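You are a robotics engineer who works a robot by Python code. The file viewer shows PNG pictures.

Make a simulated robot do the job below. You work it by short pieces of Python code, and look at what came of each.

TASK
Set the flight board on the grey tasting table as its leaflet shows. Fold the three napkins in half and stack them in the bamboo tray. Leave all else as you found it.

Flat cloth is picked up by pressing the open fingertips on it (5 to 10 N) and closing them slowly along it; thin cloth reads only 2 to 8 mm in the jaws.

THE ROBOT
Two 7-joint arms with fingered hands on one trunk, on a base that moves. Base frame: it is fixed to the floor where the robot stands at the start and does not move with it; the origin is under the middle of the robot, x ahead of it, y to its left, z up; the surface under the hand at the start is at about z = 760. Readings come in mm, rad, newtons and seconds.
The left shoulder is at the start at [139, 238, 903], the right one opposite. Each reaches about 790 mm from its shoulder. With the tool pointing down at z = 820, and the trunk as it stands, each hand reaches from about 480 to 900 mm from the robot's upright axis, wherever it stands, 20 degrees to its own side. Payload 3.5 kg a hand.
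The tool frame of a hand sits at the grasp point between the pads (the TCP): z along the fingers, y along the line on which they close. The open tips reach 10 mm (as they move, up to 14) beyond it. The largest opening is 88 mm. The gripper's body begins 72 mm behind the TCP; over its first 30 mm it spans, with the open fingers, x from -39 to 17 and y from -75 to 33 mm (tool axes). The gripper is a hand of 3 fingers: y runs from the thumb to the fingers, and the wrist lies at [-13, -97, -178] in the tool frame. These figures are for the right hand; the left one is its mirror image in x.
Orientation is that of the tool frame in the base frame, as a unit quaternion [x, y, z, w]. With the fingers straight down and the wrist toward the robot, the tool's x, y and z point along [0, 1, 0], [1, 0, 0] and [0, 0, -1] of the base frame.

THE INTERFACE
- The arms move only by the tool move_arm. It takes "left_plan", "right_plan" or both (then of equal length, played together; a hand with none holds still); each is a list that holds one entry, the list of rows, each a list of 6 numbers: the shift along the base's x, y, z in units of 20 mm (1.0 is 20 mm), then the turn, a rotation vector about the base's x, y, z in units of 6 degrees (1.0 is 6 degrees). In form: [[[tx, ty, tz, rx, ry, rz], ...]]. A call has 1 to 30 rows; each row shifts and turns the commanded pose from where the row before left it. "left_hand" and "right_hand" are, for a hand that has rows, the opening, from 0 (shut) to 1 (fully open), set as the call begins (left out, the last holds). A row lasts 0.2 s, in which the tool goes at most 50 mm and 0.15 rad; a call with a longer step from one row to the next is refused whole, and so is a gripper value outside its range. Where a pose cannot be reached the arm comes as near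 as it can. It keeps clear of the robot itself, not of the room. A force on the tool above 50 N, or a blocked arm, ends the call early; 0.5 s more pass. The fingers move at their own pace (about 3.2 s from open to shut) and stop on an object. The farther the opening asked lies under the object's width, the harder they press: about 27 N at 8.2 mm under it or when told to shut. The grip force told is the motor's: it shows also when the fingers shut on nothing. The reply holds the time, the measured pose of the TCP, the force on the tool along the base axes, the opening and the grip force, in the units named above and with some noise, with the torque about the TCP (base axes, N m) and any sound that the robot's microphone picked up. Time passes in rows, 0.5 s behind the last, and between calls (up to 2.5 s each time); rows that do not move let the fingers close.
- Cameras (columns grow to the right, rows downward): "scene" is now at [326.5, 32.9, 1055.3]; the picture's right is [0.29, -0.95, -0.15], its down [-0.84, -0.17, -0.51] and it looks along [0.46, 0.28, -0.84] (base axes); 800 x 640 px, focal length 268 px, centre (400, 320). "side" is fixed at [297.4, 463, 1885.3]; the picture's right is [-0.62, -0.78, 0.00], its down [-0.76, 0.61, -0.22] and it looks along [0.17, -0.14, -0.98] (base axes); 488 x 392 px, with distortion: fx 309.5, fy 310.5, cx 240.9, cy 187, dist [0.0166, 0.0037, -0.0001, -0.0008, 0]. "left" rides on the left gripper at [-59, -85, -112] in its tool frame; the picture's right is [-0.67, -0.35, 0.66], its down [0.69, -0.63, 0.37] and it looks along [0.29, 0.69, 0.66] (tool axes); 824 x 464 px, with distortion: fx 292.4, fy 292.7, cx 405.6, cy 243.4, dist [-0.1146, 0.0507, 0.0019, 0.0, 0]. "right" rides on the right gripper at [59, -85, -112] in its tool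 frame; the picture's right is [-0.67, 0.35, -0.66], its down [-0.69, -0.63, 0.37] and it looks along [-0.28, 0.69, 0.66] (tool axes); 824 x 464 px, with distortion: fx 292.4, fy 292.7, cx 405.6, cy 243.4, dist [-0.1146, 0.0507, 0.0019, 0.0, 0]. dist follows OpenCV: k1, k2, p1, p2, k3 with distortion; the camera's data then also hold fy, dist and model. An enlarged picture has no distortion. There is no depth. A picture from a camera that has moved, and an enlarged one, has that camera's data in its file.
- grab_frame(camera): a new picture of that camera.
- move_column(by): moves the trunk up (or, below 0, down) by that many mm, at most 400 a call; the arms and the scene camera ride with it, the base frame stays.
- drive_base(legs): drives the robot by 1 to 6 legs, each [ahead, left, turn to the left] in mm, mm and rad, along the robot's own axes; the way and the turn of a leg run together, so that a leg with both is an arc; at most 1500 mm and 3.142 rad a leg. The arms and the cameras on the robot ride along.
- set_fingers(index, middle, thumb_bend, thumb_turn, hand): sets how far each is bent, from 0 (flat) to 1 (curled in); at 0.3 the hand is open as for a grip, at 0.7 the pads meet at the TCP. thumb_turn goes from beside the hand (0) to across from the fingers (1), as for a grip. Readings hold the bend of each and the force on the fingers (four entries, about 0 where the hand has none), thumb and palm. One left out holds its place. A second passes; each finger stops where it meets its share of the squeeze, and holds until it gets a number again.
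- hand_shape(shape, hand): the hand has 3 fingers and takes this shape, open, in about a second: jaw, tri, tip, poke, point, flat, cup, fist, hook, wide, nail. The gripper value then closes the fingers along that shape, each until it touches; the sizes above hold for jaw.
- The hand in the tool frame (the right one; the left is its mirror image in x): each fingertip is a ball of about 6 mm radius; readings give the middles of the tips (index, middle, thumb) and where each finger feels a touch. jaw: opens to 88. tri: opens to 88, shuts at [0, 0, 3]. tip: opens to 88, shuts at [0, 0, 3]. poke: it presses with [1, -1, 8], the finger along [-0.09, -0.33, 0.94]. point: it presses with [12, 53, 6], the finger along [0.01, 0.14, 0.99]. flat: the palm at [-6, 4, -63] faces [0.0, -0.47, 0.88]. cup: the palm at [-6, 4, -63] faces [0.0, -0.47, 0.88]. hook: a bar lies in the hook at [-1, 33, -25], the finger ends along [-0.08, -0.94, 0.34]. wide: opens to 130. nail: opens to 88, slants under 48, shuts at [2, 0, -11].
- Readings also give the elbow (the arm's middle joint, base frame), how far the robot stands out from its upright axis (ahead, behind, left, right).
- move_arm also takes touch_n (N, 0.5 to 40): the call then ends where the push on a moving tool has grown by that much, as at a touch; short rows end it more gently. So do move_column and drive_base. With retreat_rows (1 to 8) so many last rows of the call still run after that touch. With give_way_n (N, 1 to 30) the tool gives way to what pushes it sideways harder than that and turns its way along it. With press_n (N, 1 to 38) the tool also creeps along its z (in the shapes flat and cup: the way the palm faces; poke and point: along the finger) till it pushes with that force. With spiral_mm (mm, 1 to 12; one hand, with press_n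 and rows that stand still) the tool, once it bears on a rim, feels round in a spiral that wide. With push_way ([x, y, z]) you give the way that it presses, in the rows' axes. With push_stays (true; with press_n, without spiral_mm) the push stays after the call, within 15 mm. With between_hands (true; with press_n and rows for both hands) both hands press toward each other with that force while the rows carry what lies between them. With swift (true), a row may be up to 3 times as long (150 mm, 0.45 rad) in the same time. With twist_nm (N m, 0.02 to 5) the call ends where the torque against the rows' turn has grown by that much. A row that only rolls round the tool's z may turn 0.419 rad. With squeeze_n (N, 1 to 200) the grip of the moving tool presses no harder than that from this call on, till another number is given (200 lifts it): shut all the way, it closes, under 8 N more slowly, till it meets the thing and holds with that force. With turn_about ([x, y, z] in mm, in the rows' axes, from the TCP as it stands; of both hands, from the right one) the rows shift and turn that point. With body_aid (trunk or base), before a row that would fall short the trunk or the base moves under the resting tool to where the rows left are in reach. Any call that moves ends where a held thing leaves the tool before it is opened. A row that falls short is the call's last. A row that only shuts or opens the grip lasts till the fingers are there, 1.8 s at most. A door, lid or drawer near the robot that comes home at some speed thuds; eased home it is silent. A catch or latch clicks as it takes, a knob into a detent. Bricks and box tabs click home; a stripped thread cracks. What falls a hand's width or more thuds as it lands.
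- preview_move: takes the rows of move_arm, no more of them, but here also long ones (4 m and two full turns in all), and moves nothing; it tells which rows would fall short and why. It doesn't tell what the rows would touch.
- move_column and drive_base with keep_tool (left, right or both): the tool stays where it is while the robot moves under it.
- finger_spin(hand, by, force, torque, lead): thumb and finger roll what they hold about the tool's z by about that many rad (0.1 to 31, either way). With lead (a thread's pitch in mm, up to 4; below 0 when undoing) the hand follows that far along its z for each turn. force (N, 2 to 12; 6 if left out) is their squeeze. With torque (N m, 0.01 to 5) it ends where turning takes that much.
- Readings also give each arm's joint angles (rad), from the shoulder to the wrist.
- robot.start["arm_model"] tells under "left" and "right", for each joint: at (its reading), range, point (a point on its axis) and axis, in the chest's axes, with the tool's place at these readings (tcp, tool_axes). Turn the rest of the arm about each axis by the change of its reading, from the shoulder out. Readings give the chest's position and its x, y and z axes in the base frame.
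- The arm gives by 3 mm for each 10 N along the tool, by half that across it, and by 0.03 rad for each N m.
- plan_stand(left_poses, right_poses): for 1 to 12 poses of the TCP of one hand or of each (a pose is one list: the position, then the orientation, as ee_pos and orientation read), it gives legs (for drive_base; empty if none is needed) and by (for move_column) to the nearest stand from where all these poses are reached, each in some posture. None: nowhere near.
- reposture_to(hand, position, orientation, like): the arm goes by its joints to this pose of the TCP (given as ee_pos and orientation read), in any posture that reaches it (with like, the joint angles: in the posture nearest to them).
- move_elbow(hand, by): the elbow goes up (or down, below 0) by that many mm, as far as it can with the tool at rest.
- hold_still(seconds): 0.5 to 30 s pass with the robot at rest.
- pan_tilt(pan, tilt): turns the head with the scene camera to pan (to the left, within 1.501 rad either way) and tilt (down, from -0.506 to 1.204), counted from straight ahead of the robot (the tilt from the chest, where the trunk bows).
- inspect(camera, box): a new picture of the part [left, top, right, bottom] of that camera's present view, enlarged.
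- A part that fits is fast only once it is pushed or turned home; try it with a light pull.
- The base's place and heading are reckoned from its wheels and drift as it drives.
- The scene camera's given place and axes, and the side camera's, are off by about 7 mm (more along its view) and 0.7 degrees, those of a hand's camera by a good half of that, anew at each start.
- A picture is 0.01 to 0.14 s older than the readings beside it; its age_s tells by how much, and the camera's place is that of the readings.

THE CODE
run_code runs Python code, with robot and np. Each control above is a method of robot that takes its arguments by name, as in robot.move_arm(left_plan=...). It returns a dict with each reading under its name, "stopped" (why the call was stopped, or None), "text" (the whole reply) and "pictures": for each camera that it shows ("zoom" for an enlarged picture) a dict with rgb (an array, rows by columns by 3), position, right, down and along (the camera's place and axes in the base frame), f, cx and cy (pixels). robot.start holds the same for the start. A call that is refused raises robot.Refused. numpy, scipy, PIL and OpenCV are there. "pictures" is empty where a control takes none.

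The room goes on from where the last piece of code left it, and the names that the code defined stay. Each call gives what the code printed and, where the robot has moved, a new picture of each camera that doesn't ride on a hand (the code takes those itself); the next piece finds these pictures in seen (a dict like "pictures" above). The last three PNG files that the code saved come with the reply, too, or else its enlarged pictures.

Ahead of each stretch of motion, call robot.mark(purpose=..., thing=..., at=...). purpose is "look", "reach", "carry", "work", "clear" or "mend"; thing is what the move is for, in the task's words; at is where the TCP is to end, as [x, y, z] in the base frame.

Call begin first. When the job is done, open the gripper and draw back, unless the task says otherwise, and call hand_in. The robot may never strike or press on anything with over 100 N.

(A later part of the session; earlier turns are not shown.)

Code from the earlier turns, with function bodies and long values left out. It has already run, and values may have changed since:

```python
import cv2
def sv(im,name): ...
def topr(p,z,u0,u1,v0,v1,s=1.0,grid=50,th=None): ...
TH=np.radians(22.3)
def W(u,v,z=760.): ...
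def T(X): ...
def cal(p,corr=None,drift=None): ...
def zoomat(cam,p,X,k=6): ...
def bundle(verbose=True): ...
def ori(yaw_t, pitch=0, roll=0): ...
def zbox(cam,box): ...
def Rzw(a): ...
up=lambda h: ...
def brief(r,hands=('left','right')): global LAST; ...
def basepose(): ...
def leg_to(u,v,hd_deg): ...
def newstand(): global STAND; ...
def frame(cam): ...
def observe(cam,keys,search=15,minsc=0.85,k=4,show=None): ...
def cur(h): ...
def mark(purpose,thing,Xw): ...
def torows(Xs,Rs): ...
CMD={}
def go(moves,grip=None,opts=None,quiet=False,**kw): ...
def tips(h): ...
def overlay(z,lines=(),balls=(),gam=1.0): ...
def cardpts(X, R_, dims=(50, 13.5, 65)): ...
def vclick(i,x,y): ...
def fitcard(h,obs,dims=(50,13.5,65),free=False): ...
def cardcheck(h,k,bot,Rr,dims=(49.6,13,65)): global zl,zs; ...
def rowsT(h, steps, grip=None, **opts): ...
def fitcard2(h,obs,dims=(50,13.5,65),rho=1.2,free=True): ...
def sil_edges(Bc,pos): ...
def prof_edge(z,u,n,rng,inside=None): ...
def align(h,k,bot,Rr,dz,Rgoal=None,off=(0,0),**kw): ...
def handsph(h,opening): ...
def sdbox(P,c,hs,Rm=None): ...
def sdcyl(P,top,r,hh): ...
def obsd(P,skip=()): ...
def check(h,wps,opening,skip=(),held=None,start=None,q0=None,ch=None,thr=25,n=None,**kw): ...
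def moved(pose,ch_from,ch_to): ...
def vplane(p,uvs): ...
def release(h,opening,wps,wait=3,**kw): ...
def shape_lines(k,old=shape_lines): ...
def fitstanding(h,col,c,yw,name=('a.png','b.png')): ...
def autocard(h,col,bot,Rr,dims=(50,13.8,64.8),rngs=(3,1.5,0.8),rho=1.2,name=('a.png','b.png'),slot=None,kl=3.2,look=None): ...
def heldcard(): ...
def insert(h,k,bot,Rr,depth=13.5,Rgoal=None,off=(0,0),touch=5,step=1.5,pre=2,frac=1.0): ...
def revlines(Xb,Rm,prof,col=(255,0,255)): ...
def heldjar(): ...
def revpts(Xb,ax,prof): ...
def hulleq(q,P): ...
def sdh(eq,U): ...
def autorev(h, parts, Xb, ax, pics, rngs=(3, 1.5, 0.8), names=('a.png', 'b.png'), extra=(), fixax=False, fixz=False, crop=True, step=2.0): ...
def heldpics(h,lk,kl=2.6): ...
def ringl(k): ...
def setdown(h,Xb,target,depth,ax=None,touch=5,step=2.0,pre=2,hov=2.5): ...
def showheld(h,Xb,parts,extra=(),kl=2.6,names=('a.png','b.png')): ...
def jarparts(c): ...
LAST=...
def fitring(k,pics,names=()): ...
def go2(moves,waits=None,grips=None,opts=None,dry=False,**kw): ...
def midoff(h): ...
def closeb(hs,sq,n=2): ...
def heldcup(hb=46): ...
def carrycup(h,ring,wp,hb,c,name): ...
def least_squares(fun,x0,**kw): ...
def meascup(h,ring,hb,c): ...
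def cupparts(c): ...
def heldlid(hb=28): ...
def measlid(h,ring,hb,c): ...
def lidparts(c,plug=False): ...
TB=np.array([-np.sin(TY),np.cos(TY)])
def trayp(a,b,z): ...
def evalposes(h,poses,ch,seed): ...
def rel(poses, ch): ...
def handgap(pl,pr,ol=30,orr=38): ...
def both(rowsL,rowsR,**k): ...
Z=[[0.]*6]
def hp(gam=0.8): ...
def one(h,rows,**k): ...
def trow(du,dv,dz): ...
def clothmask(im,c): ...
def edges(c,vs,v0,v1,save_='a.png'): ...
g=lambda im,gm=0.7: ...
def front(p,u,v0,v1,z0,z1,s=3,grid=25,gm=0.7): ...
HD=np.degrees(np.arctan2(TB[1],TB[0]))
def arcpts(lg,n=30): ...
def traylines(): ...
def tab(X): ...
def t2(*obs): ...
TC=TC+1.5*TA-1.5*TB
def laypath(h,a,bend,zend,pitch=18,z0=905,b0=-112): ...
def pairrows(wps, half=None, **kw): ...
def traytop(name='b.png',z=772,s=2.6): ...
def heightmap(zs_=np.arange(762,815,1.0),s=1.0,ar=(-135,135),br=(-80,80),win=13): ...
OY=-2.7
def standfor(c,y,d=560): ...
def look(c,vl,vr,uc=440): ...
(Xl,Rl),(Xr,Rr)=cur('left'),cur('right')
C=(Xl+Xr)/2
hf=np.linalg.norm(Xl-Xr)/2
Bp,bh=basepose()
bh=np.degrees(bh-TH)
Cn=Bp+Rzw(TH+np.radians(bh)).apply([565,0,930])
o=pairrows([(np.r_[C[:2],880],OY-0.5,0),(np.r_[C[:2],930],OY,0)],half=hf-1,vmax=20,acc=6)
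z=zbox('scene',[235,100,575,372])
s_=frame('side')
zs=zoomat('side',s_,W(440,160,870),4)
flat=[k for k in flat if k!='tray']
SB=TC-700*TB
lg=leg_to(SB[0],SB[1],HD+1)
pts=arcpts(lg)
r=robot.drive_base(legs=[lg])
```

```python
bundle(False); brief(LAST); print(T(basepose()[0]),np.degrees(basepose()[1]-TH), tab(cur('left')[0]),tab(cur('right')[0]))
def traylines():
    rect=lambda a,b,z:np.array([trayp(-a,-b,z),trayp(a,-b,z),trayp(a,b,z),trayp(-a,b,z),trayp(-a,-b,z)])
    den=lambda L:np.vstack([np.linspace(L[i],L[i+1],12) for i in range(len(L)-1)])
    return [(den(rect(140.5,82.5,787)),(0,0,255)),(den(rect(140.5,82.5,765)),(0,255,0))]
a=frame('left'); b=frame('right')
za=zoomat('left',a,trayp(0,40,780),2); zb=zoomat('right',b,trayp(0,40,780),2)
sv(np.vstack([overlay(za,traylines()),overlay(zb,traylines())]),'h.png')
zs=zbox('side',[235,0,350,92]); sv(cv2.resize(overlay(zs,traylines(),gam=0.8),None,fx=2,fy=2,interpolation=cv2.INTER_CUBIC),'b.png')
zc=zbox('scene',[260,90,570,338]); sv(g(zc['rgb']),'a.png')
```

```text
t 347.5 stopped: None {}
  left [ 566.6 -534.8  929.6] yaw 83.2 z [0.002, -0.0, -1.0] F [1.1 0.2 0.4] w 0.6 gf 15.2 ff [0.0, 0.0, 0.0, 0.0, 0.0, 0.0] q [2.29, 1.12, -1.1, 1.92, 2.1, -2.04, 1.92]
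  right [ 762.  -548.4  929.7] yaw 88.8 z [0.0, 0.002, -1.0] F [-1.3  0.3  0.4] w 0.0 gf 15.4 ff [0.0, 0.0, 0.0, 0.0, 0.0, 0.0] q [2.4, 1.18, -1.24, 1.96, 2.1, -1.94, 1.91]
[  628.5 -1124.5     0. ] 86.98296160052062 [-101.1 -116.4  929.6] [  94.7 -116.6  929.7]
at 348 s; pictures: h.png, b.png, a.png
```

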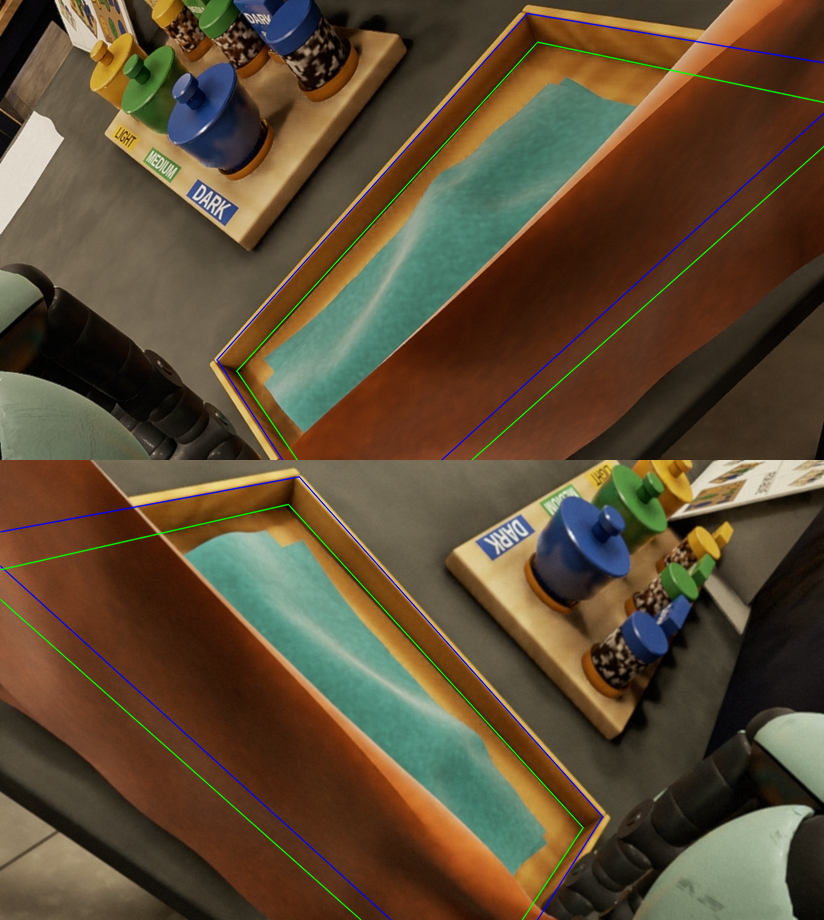

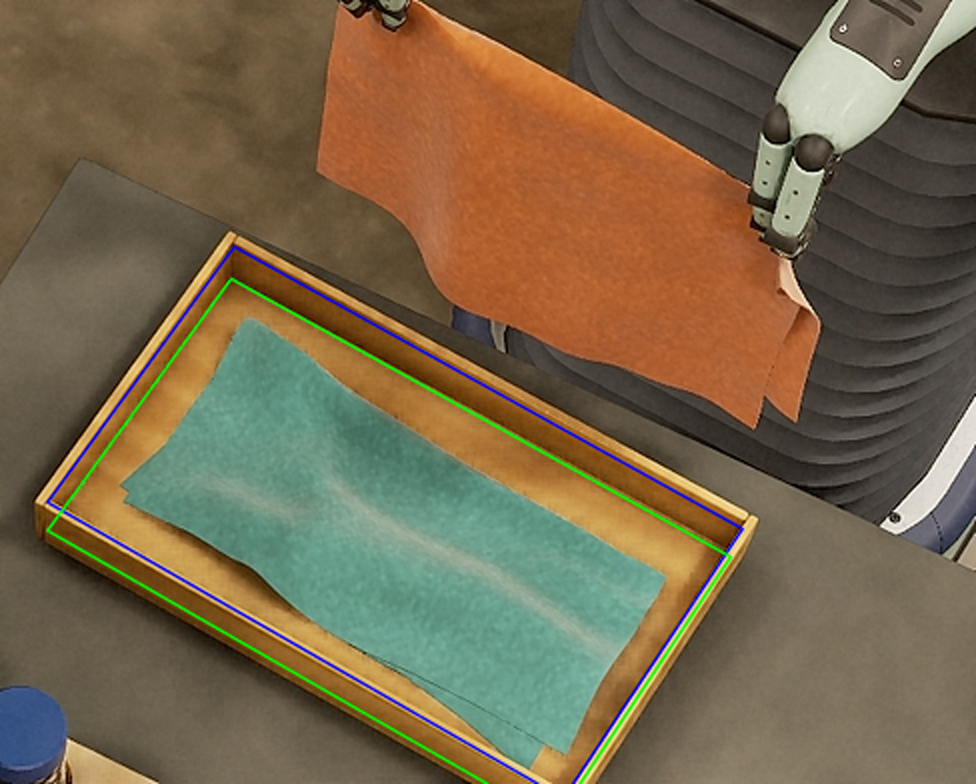

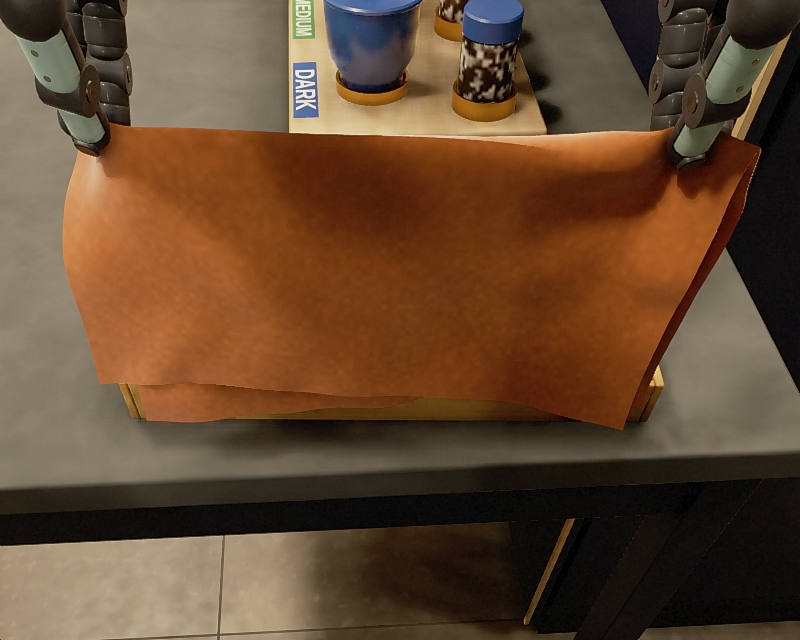

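```python
wp=[(trayp(3,-103,903),HD,3),(trayp(3,-50,886),HD,8),(trayp(3,6,845),HD,14),(trayp(3,42,805),HD,20),(trayp(3,57,787),HD,20)]
o=pairrows(wp,vmax=22,acc=6)
pv=robot.preview_move(**{h+'_plan':[torows(*o[h])] for h in o})['text'].split('\n')[0]; print(pv); assert 'every row' in pv
for h in o: check(h,[(o[h][0][i],o[h][1][i]) for i in(4,8,11,-1)],4,thr=40)
mark('carry','orange napkin',o['left'][0][-1])
r=both(torows(*o['left']),torows(*o['right']))
print(tab(cur('left')[0]),tab(cur('right')[0]))
traytop(z=773); hp(); zc=zbox('scene',[285,110,535,310]); sv(g(zc['rgb']),'a.png')
```

```text
every row is in reach
 ik err 0.0 margin j4 0.58 q [1.85, 0.91, -1.13, 1.65, 1.05, -1.44, 1.61] elbow [ 300.5 -649.1  896.4] {'table': (14.4, 10, 1.0), 'tray': (7.0, 1, 1.0)}
 ik err 0.0 margin j4 0.53 q [1.88, 1.01, -1.2, 1.7, 1.07, -1.4, 1.65] elbow [1027.1 -697.   910.7] {'table': (14.4, 10, 1.0), 'tray': (7.0, 1, 1.0)}
t 351.2 stopped: None {}
  left [ 584.9 -362.2  787.2] yaw 83.2 z [0.042, 0.339, -0.94] F [-0.  -0.6  1.7] w 0.6 gf 14.8 ff [0.0, 0.0, 0.0, 0.0, 0.1, 0.0] q [1.83, 0.9, -1.09, 1.64, 1.05, -1.46, 1.59]
  right [ 780.1 -375.5  786.7] yaw 89.1 z [0.008, 0.341, -0.94] F [-2.3 -0.5  2.3] w 0.0 gf 14.3 ff [0.0, 0.1, 0.1, 0.0, 0.0, 0.1] q [1.9, 1.01, -1.22, 1.7, 1.08, -1.4, 1.66]
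   [[-2.4, 5.7, 2.8], [8.9, 1.8, 0.8], [2.7, -2.6, 1.4]] [[4.6, 0.5, 3.1], [-10.3, -2.1, 2.5], [-1.4, -7.7, 1.4]]
[-94.6  57.1 787.2] [101.   57.1 786.7]
at 351 s; pictures: scene, side, b.png, h.png, a.png
```

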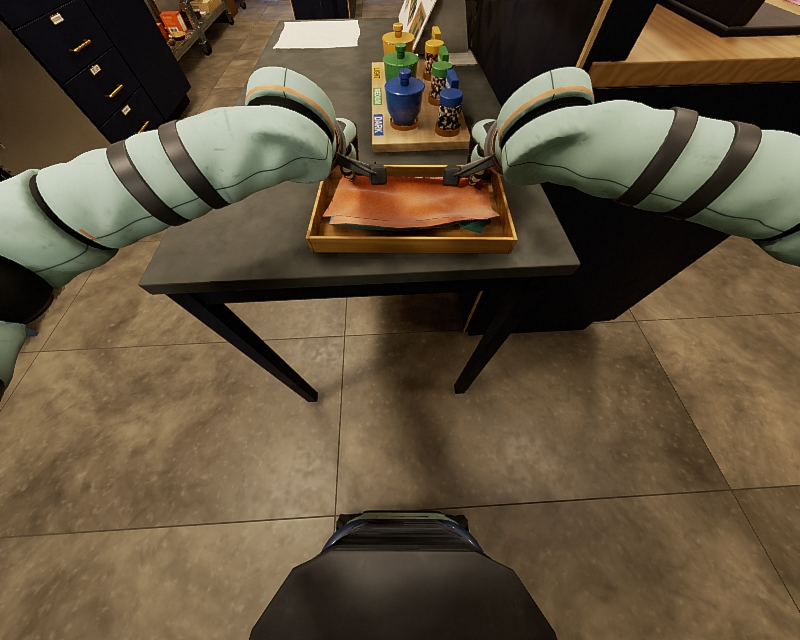

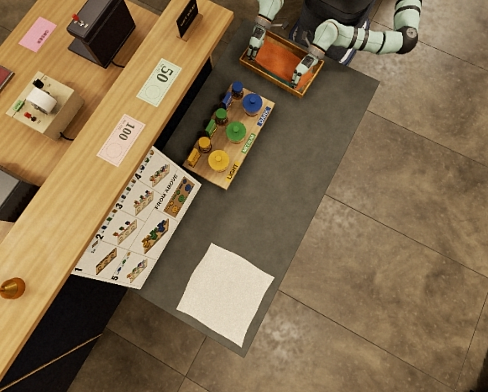

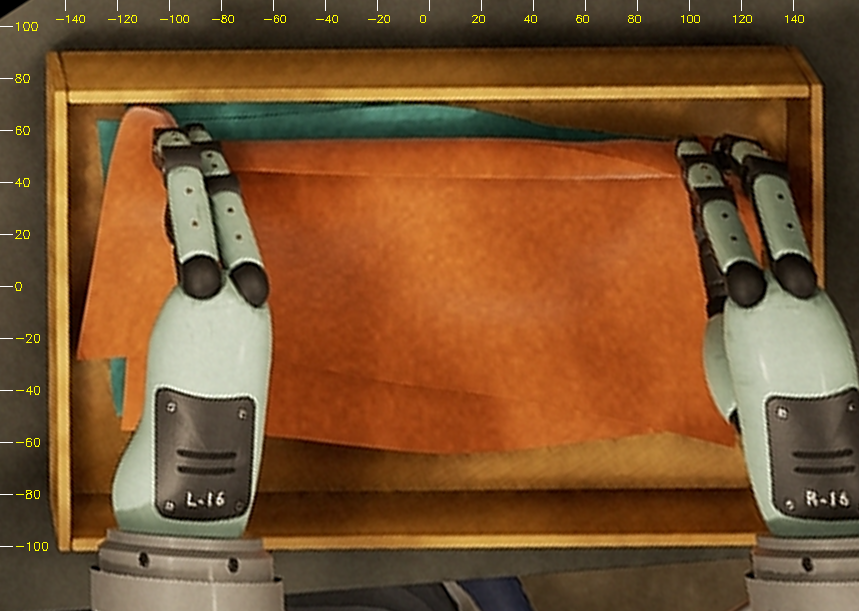

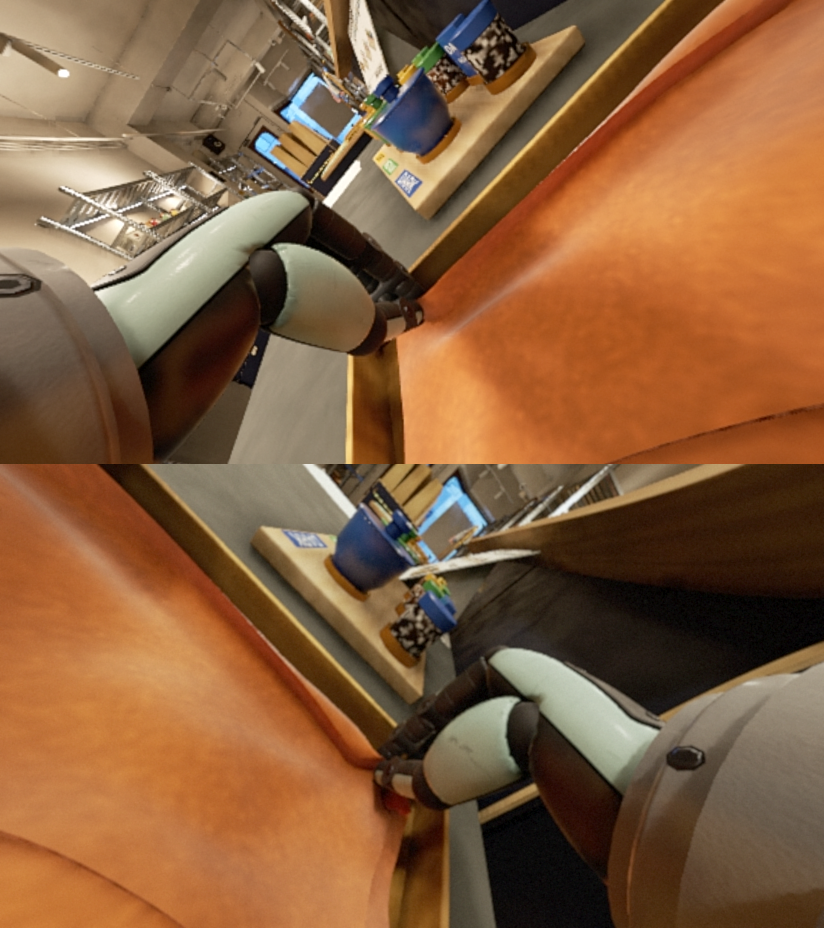

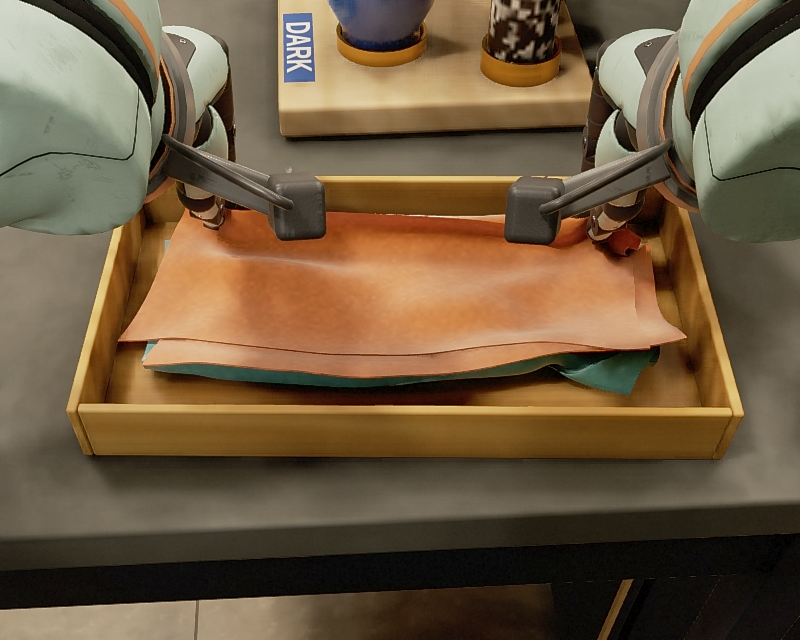

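```python
wp=[(trayp(3,36,833),HD,16),(trayp(3,-15,876),HD,10),(trayp(3,-52,892),HD+1,6)]
o=pairrows(wp,vmax=20,acc=6)
pv=robot.preview_move(**{h+'_plan':[torows(*o[h])] for h in o})['text'].split('\n')[0]; print(pv); assert 'every row' in pv
mark('mend','orange napkin',trayp(-95,37,787))
r=both(torows(*o['left']),torows(*o['right']))
print(tab(cur('left')[0]),tab(cur('right')[0]))
zs=zbox('side',[228,10,344,103]); sv(cv2.resize(g(zs['rgb']),None,fx=2,fy=2,interpolation=cv2.INTER_CUBIC),'b.png')
zc=zbox('scene',[285,100,535,300]); sv(g(zc['rgb']),'a.png'); a,b=hp();
```

```text
every row is in reach
t 354.5 stopped: None {}
  left [ 577.3 -472.5  891.5] yaw 83.8 z [0.012, 0.102, -0.995] F [-0.2  1.9  0.1] w 0.6 gf 14.8 ff [0.0, 0.1, 0.0, 0.0, 0.0, 0.1] q [2.12, 1.03, -1.05, 1.84, 1.77, -1.93, 1.82]
  right [ 773.  -482.6  892.3] yaw 89.9 z [-0.003, 0.102, -0.995] F [-1.4  1.6  0.3] w 0.0 gf 14.7 ff [0.1, 0.0, 0.0, 0.0, 0.0, 0.0] q [2.21, 1.16, -1.19, 1.88, 1.78, -1.78, 1.74]
   [[-2.4, 5.7, 2.8], [8.9, 1.8, 0.8], [2.7, -2.6, 1.4]] [[4.6, 0.5, 3.1], [-10.3, -2.1, 2.5], [-1.4, -7.7, 1.4]]
[-94.7 -53.5 891.5] [101.3 -50.2 892.3]
at 355 s; pictures: scene, side, b.png, a.png, h.png
```

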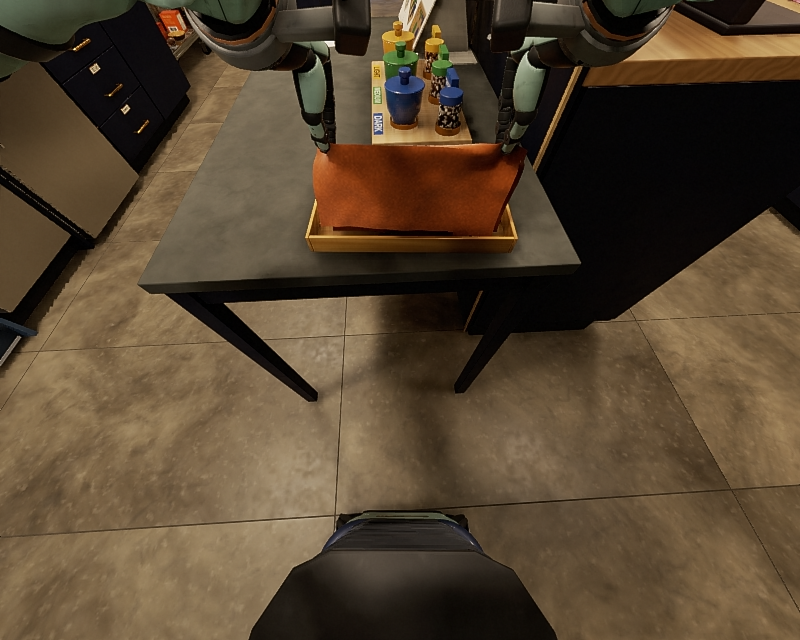

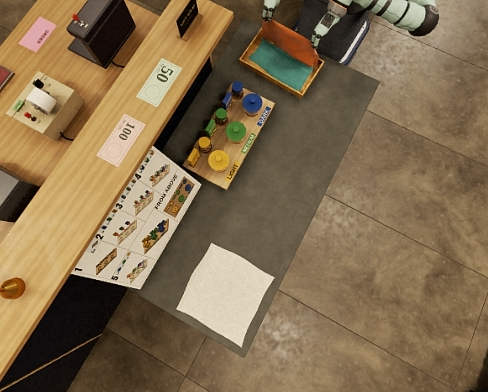

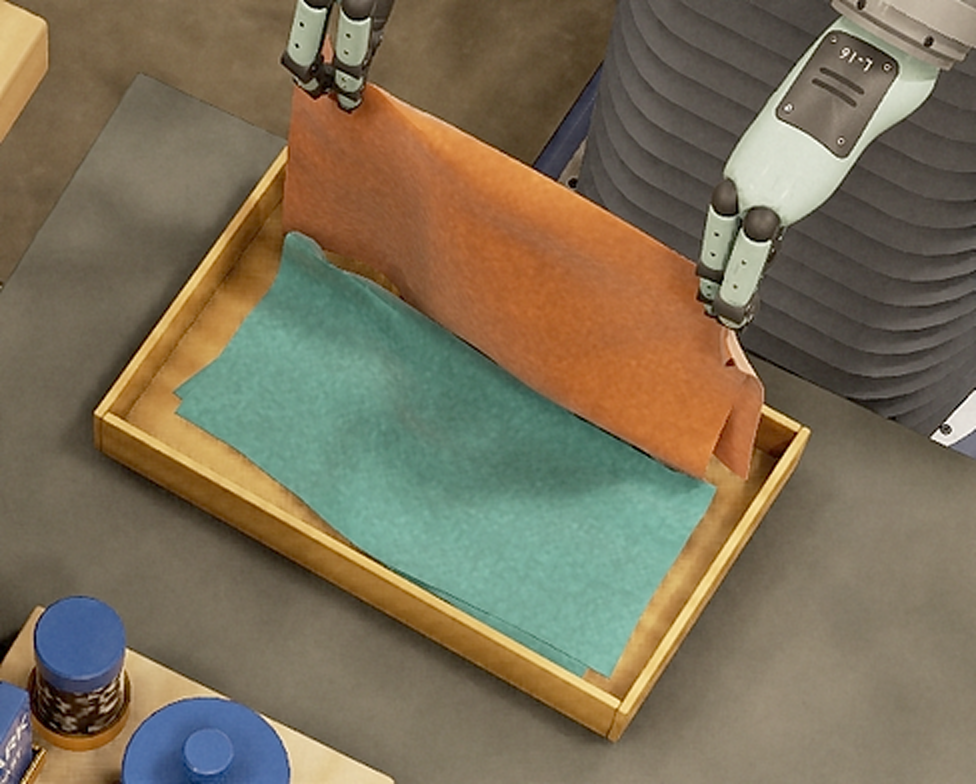

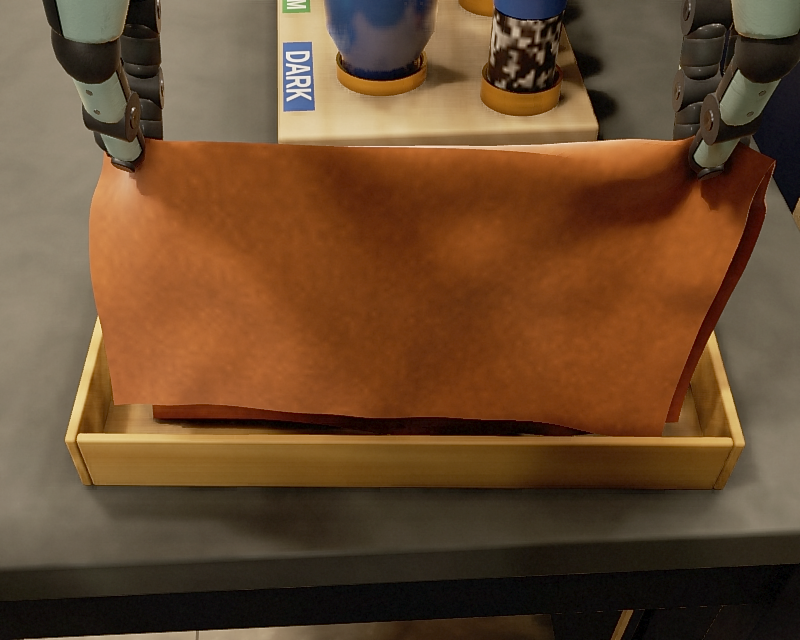

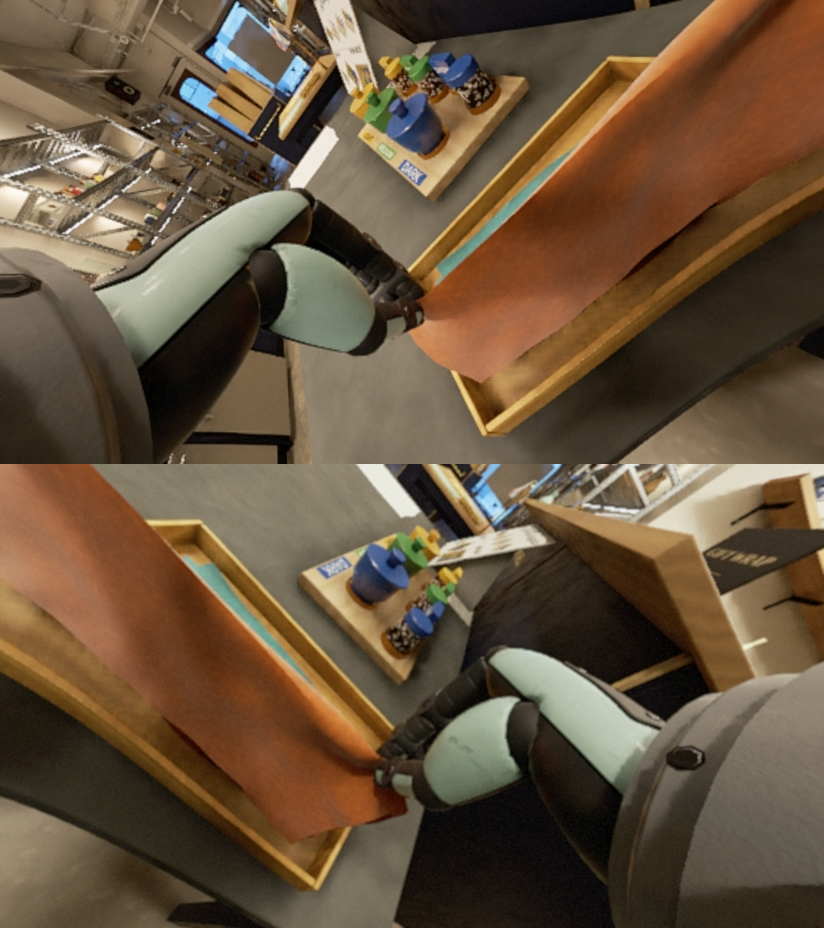

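```python
wp=[(trayp(3,-43,876),HD+1,6),(trayp(3,-11,852),HD+1.5,10),(trayp(3,18,826),HD+2,14),(trayp(3,40,802),HD+3.5,18),(trayp(3,44,786),HD+4.4,18)]
o=pairrows(wp,vmax=15,acc=5,rnd=10)
pv=robot.preview_move(**{h+'_plan':[torows(*o[h])] for h in o})['text'].split('\n')[0]; print(pv); assert 'every row' in pv
mark('work','orange napkin',o['left'][0][-1])
r=both(torows(*o['left']),torows(*o['right']))
print(tab(cur('left')[0]),tab(cur('right')[0]))
traytop(z=773); hp(); zc=zbox('scene',[285,110,535,310]); sv(g(zc['rgb']),'a.png')
```

```text
every row is in reach
t 358.1 stopped: None {}
  left [ 583.1 -382.9  786.2] yaw 87.6 z [0.011, 0.314, -0.949] F [1.2 0.9 0.8] w 0.6 gf 14.9 ff [0.0, 0.0, 0.0, 0.0, 0.0, 0.1] q [1.85, 0.9, -1.1, 1.71, 1.12, -1.63, 1.75]
  right [ 779.4 -381.   786.7] yaw 93.6 z [-0.018, 0.314, -0.949] F [-1.3 -0.1  1.5] w 0.0 gf 14.8 ff [0.0, 0.1, 0.0, 0.1, 0.0, 0.1] q [1.88, 1.04, -1.19, 1.71, 1.12, -1.33, 1.54]
   [[-2.4, 5.7, 2.8], [8.9, 1.8, 0.8], [2.7, -2.6, 1.4]] [[4.6, 0.5, 3.1], [-10.3, -2.1, 2.5], [-1.4, -7.7, 1.4]]
[-94.9  36.3 786.2] [100.7  51.6 786.7]
at 358 s; pictures: scene, side, b.png, h.png, a.png
```

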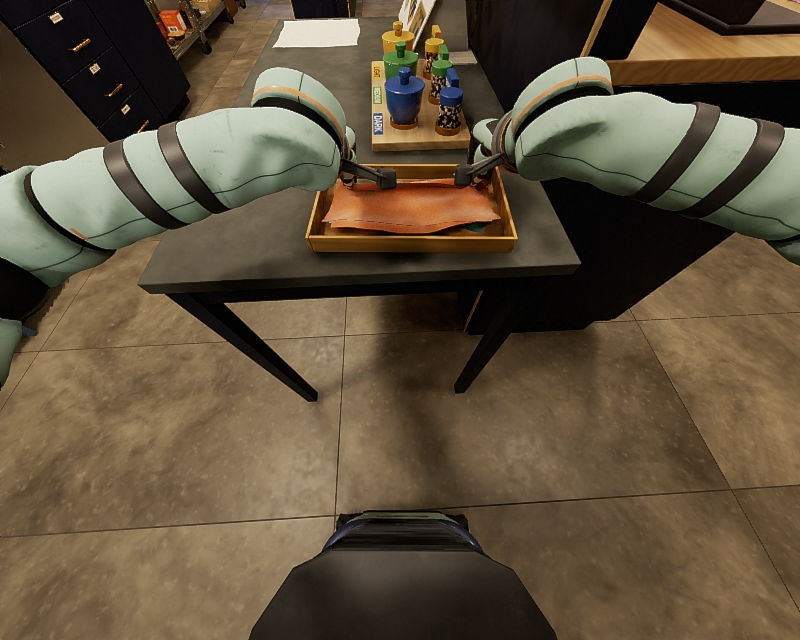

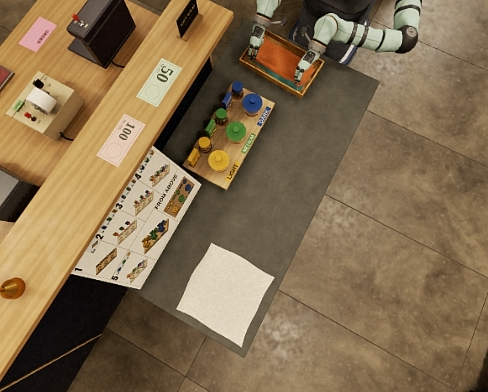

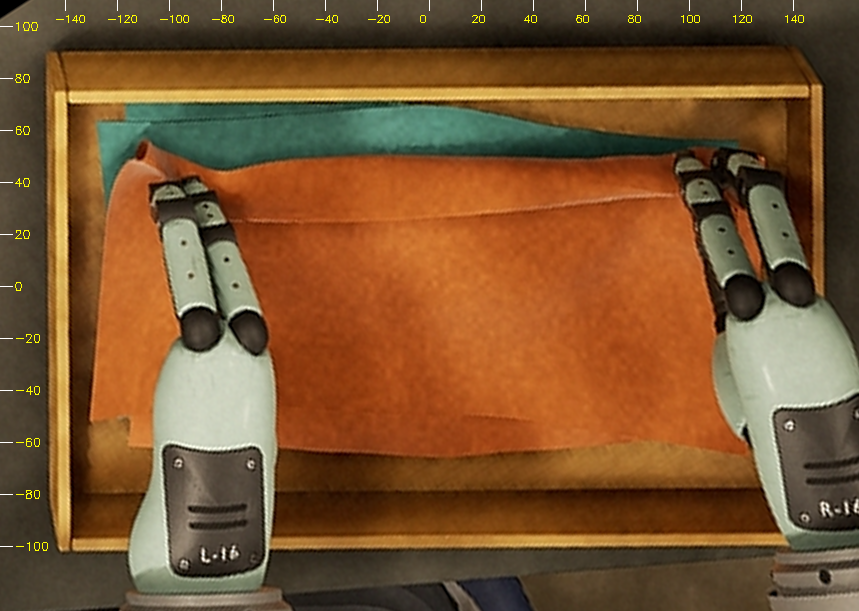

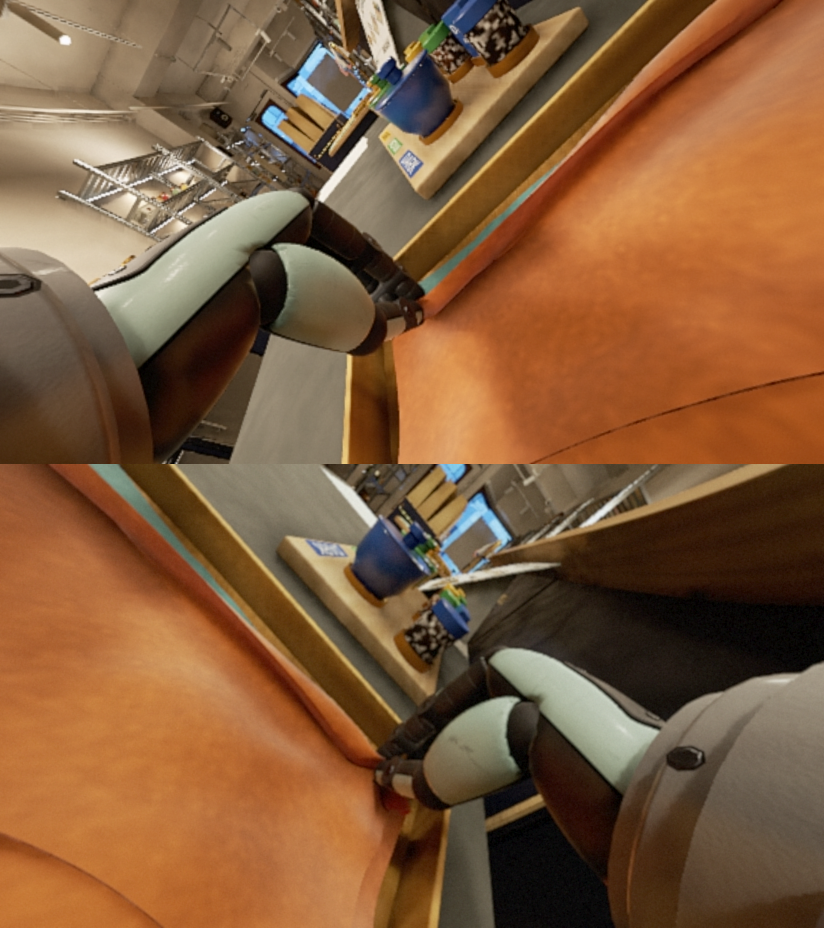

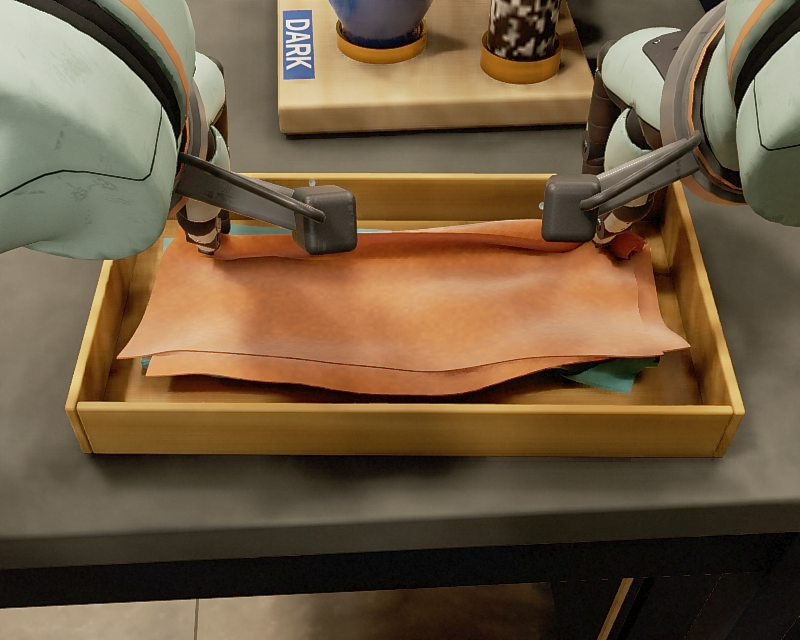

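```python
CMD.clear()
mv={h:[(cur(h)[0]+up(14)+(trayp(0,3,0)-trayp(0,0,0)),cur(h)[1]),(cur(h)[0]+up(34),cur(h)[1])] for h in('left','right')}
mark('clear','orange napkin',trayp(-98,-40,845))
r=go2(mv,waits={'left':3,'right':3},grips={'left':20,'right':20},vmax=14,acc=6,vend=10)
traytop(z=775); zc=zbox('scene',[285,110,535,310]); sv(g(zc['rgb']),'a.png'); hp();
```

```text
t 360.6 stopped: None {}
  left [ 582.5 -382.3  819.8] yaw 87.6 z [0.011, 0.313, -0.95] F [-1.  -0.5 -1.1] w 20.4 gf 0.2 ff [0.1, 0.0, 0.0, 0.0, 0.0, 0.0] q [1.92, 0.91, -1.09, 1.7, 1.2, -1.66, 1.73]
  right [ 779.  -380.8  819.8] yaw 93.6 z [-0.018, 0.312, -0.95] F [-0.4  0.9 -0.4] w 21.6 gf 0.1 ff [0.0, 0.1, 0.0, 0.1, 0.1, 0.1] q [1.96, 1.06, -1.19, 1.69, 1.21, -1.36, 1.51]
at 361 s; pictures: scene, side, b.png, a.png, h.png
```

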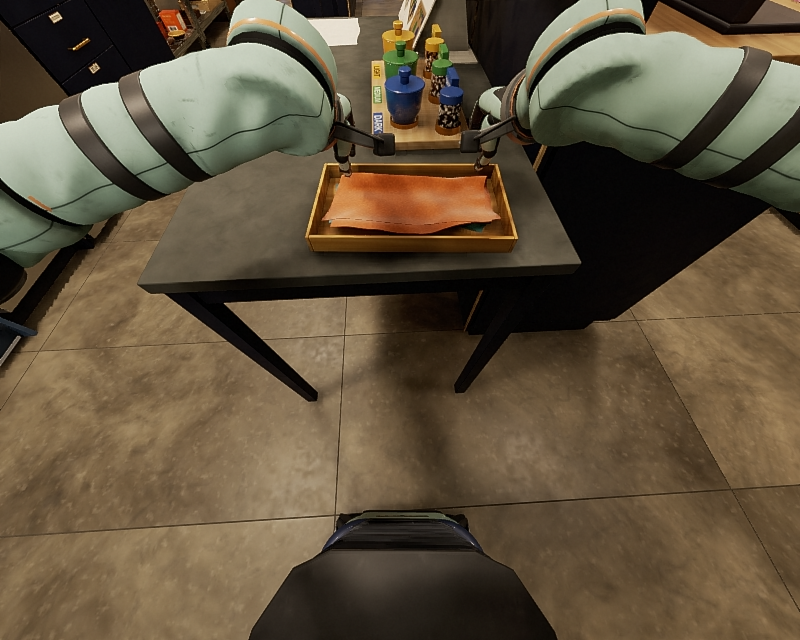

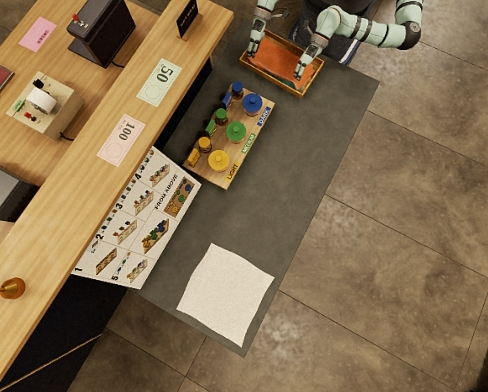

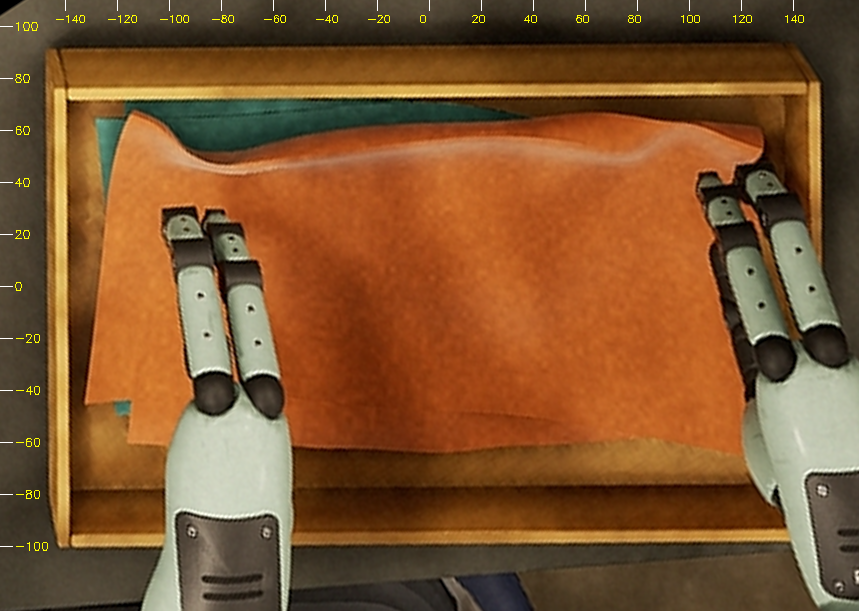

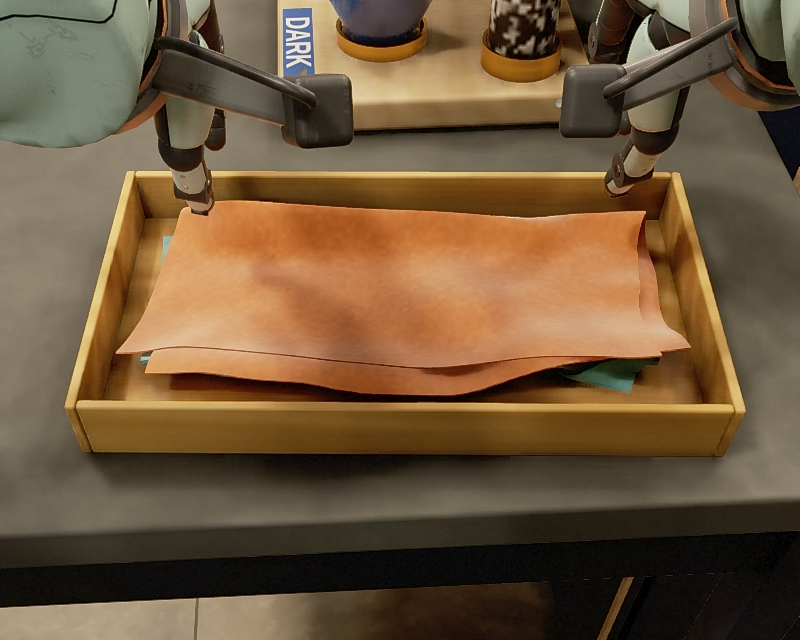

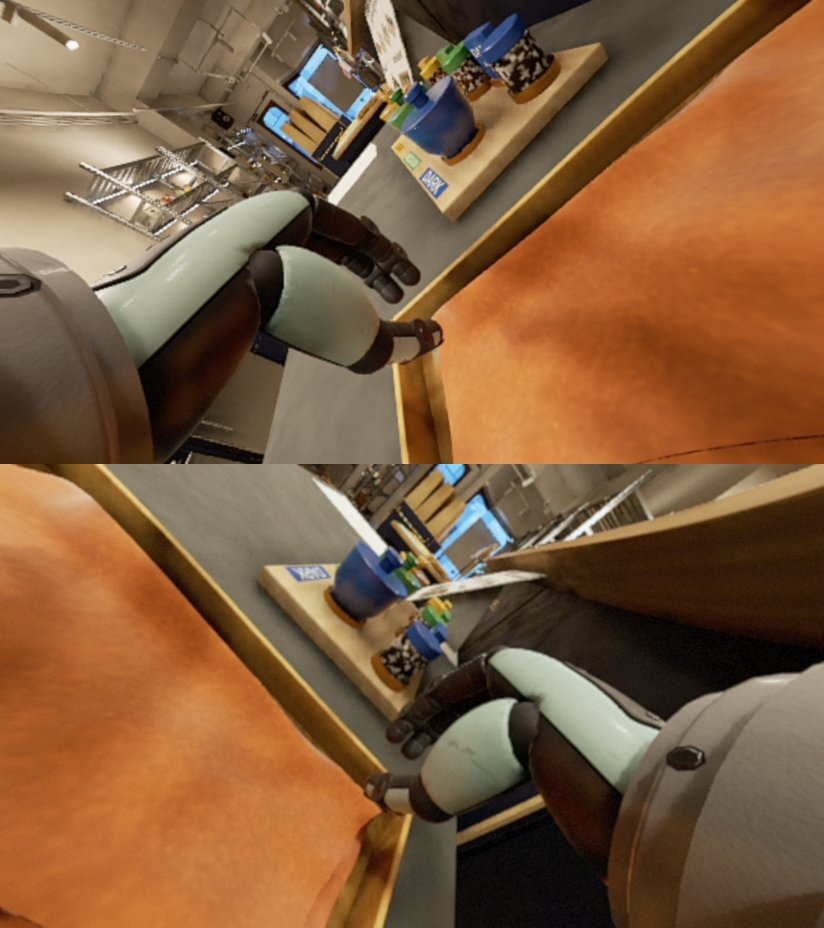

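```python
p=frame('scene'); s_=frame('side')
a=topr(cal(p),0,-1200,1000,-800,1800,s=0.3,grid=200); b=topr(cal(s_),0,-1200,1000,-800,1800,s=0.3,grid=200)
sv(np.hstack([g(a),g(b)]),'a.png')
sv(g(topr(cal(s_),900,-700,900,0,1300,s=0.5,grid=100)),'b.png')
```

```text
at 361 s; pictures: a.png, b.png
```

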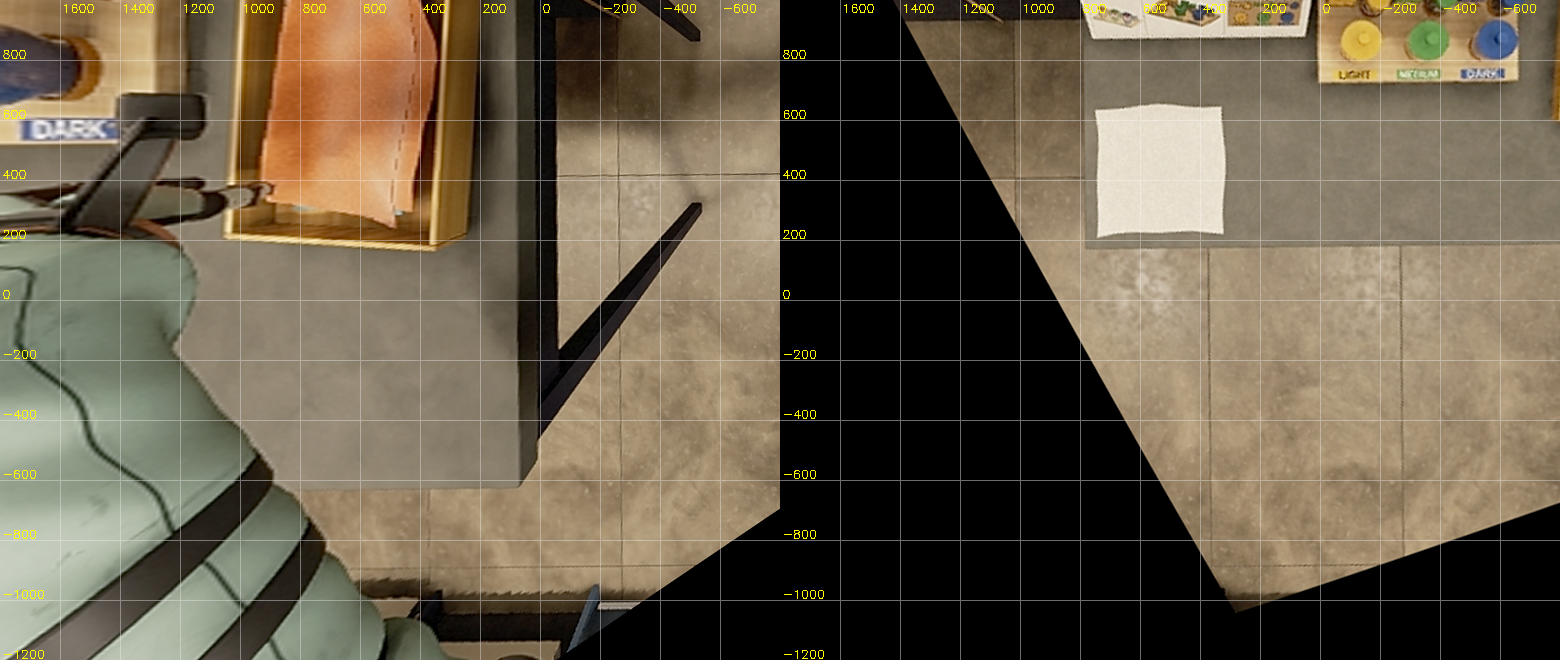

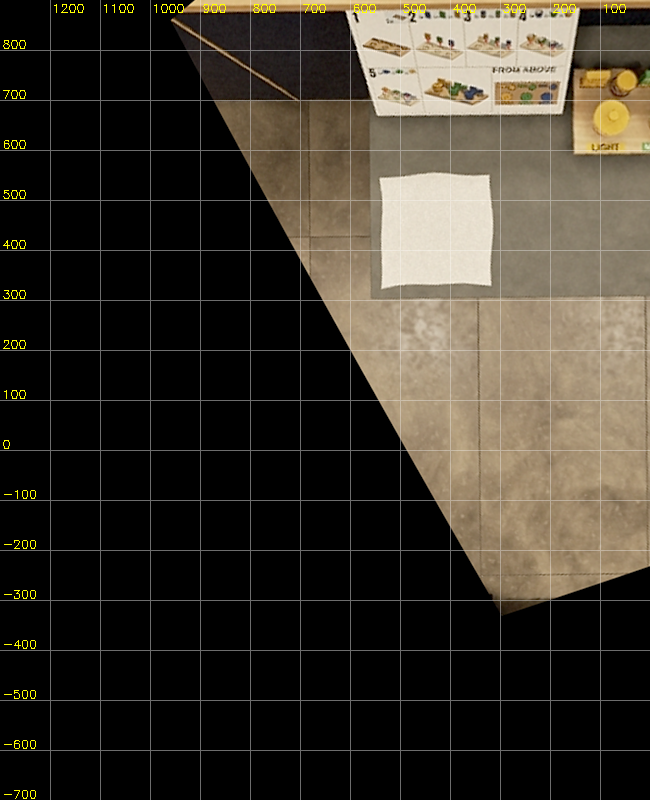

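```python
WC=np.array([435.6,447.3]); WY=1.2
Bp,bh=basepose(); bh=np.degrees(bh-TH); body=lambda x,y,z:Bp+Rzw(TH+np.radians(bh)).apply([x,y,z])
mv={'left':[(body(570,100,838),ori(bh-3))],'right':[(body(570,-100,838),ori(bh+3))]}
for h in mv: check(h,mv[h],50,thr=40)
mark('clear','orange napkin',mv['left'][-1][0])
r=go(mv,grip={'left':50/88,'right':50/88},vmax=36,acc=10)
traytop(z=775); zc=zbox('scene',[285,110,535,310]); sv(g(zc['rgb']),'a.png')
```

```text
ik err 0.0 margin j4 0.36 q [2.11, 1.16, -1.14, 2.15, 1.89, -1.93, 2.04] elbow [ 253.6 -681.   980.5] {'tray': (11.5, 10, 0.0)}
 ik err 0.0 margin j4 0.35 q [2.2, 1.2, -1.25, 2.16, 1.87, -1.84, 2.01] elbow [1050.9 -729.   996.1] {'tray': (12.0, 10, 0.0)}
t 362.8 stopped: None {}
  left [ 558.3 -549.4  837.8] yaw 84.2 z [0.001, -0.004, -1.0] F [-0.7  0.2 -0.5] w 49.4 gf 0.1 ff [0.0, 0.0, 0.0, 0.0, 0.0, 0.0] q [2.07, 1.14, -1.09, 2.15, 1.9, -1.97, 2.05]
  right [ 758.3 -560.8  837.7] yaw 90.1 z [0.0, 0.0, -1.0] F [-0.3  1.7  1.3] w 48.2 gf 0.2 ff [0.1, 0.1, 0.0, 0.0, 0.0, 0.1] q [2.2, 1.2, -1.25, 2.16, 1.87, -1.83, 2.01]
  >> ["left joints allow a turn about the tool's z of: [2.094, -1.396]", "right joints allow a turn about the tool's z of: [1.396, -2.094]"]
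at 363 s; pictures: scene, side, b.png, a.png
```

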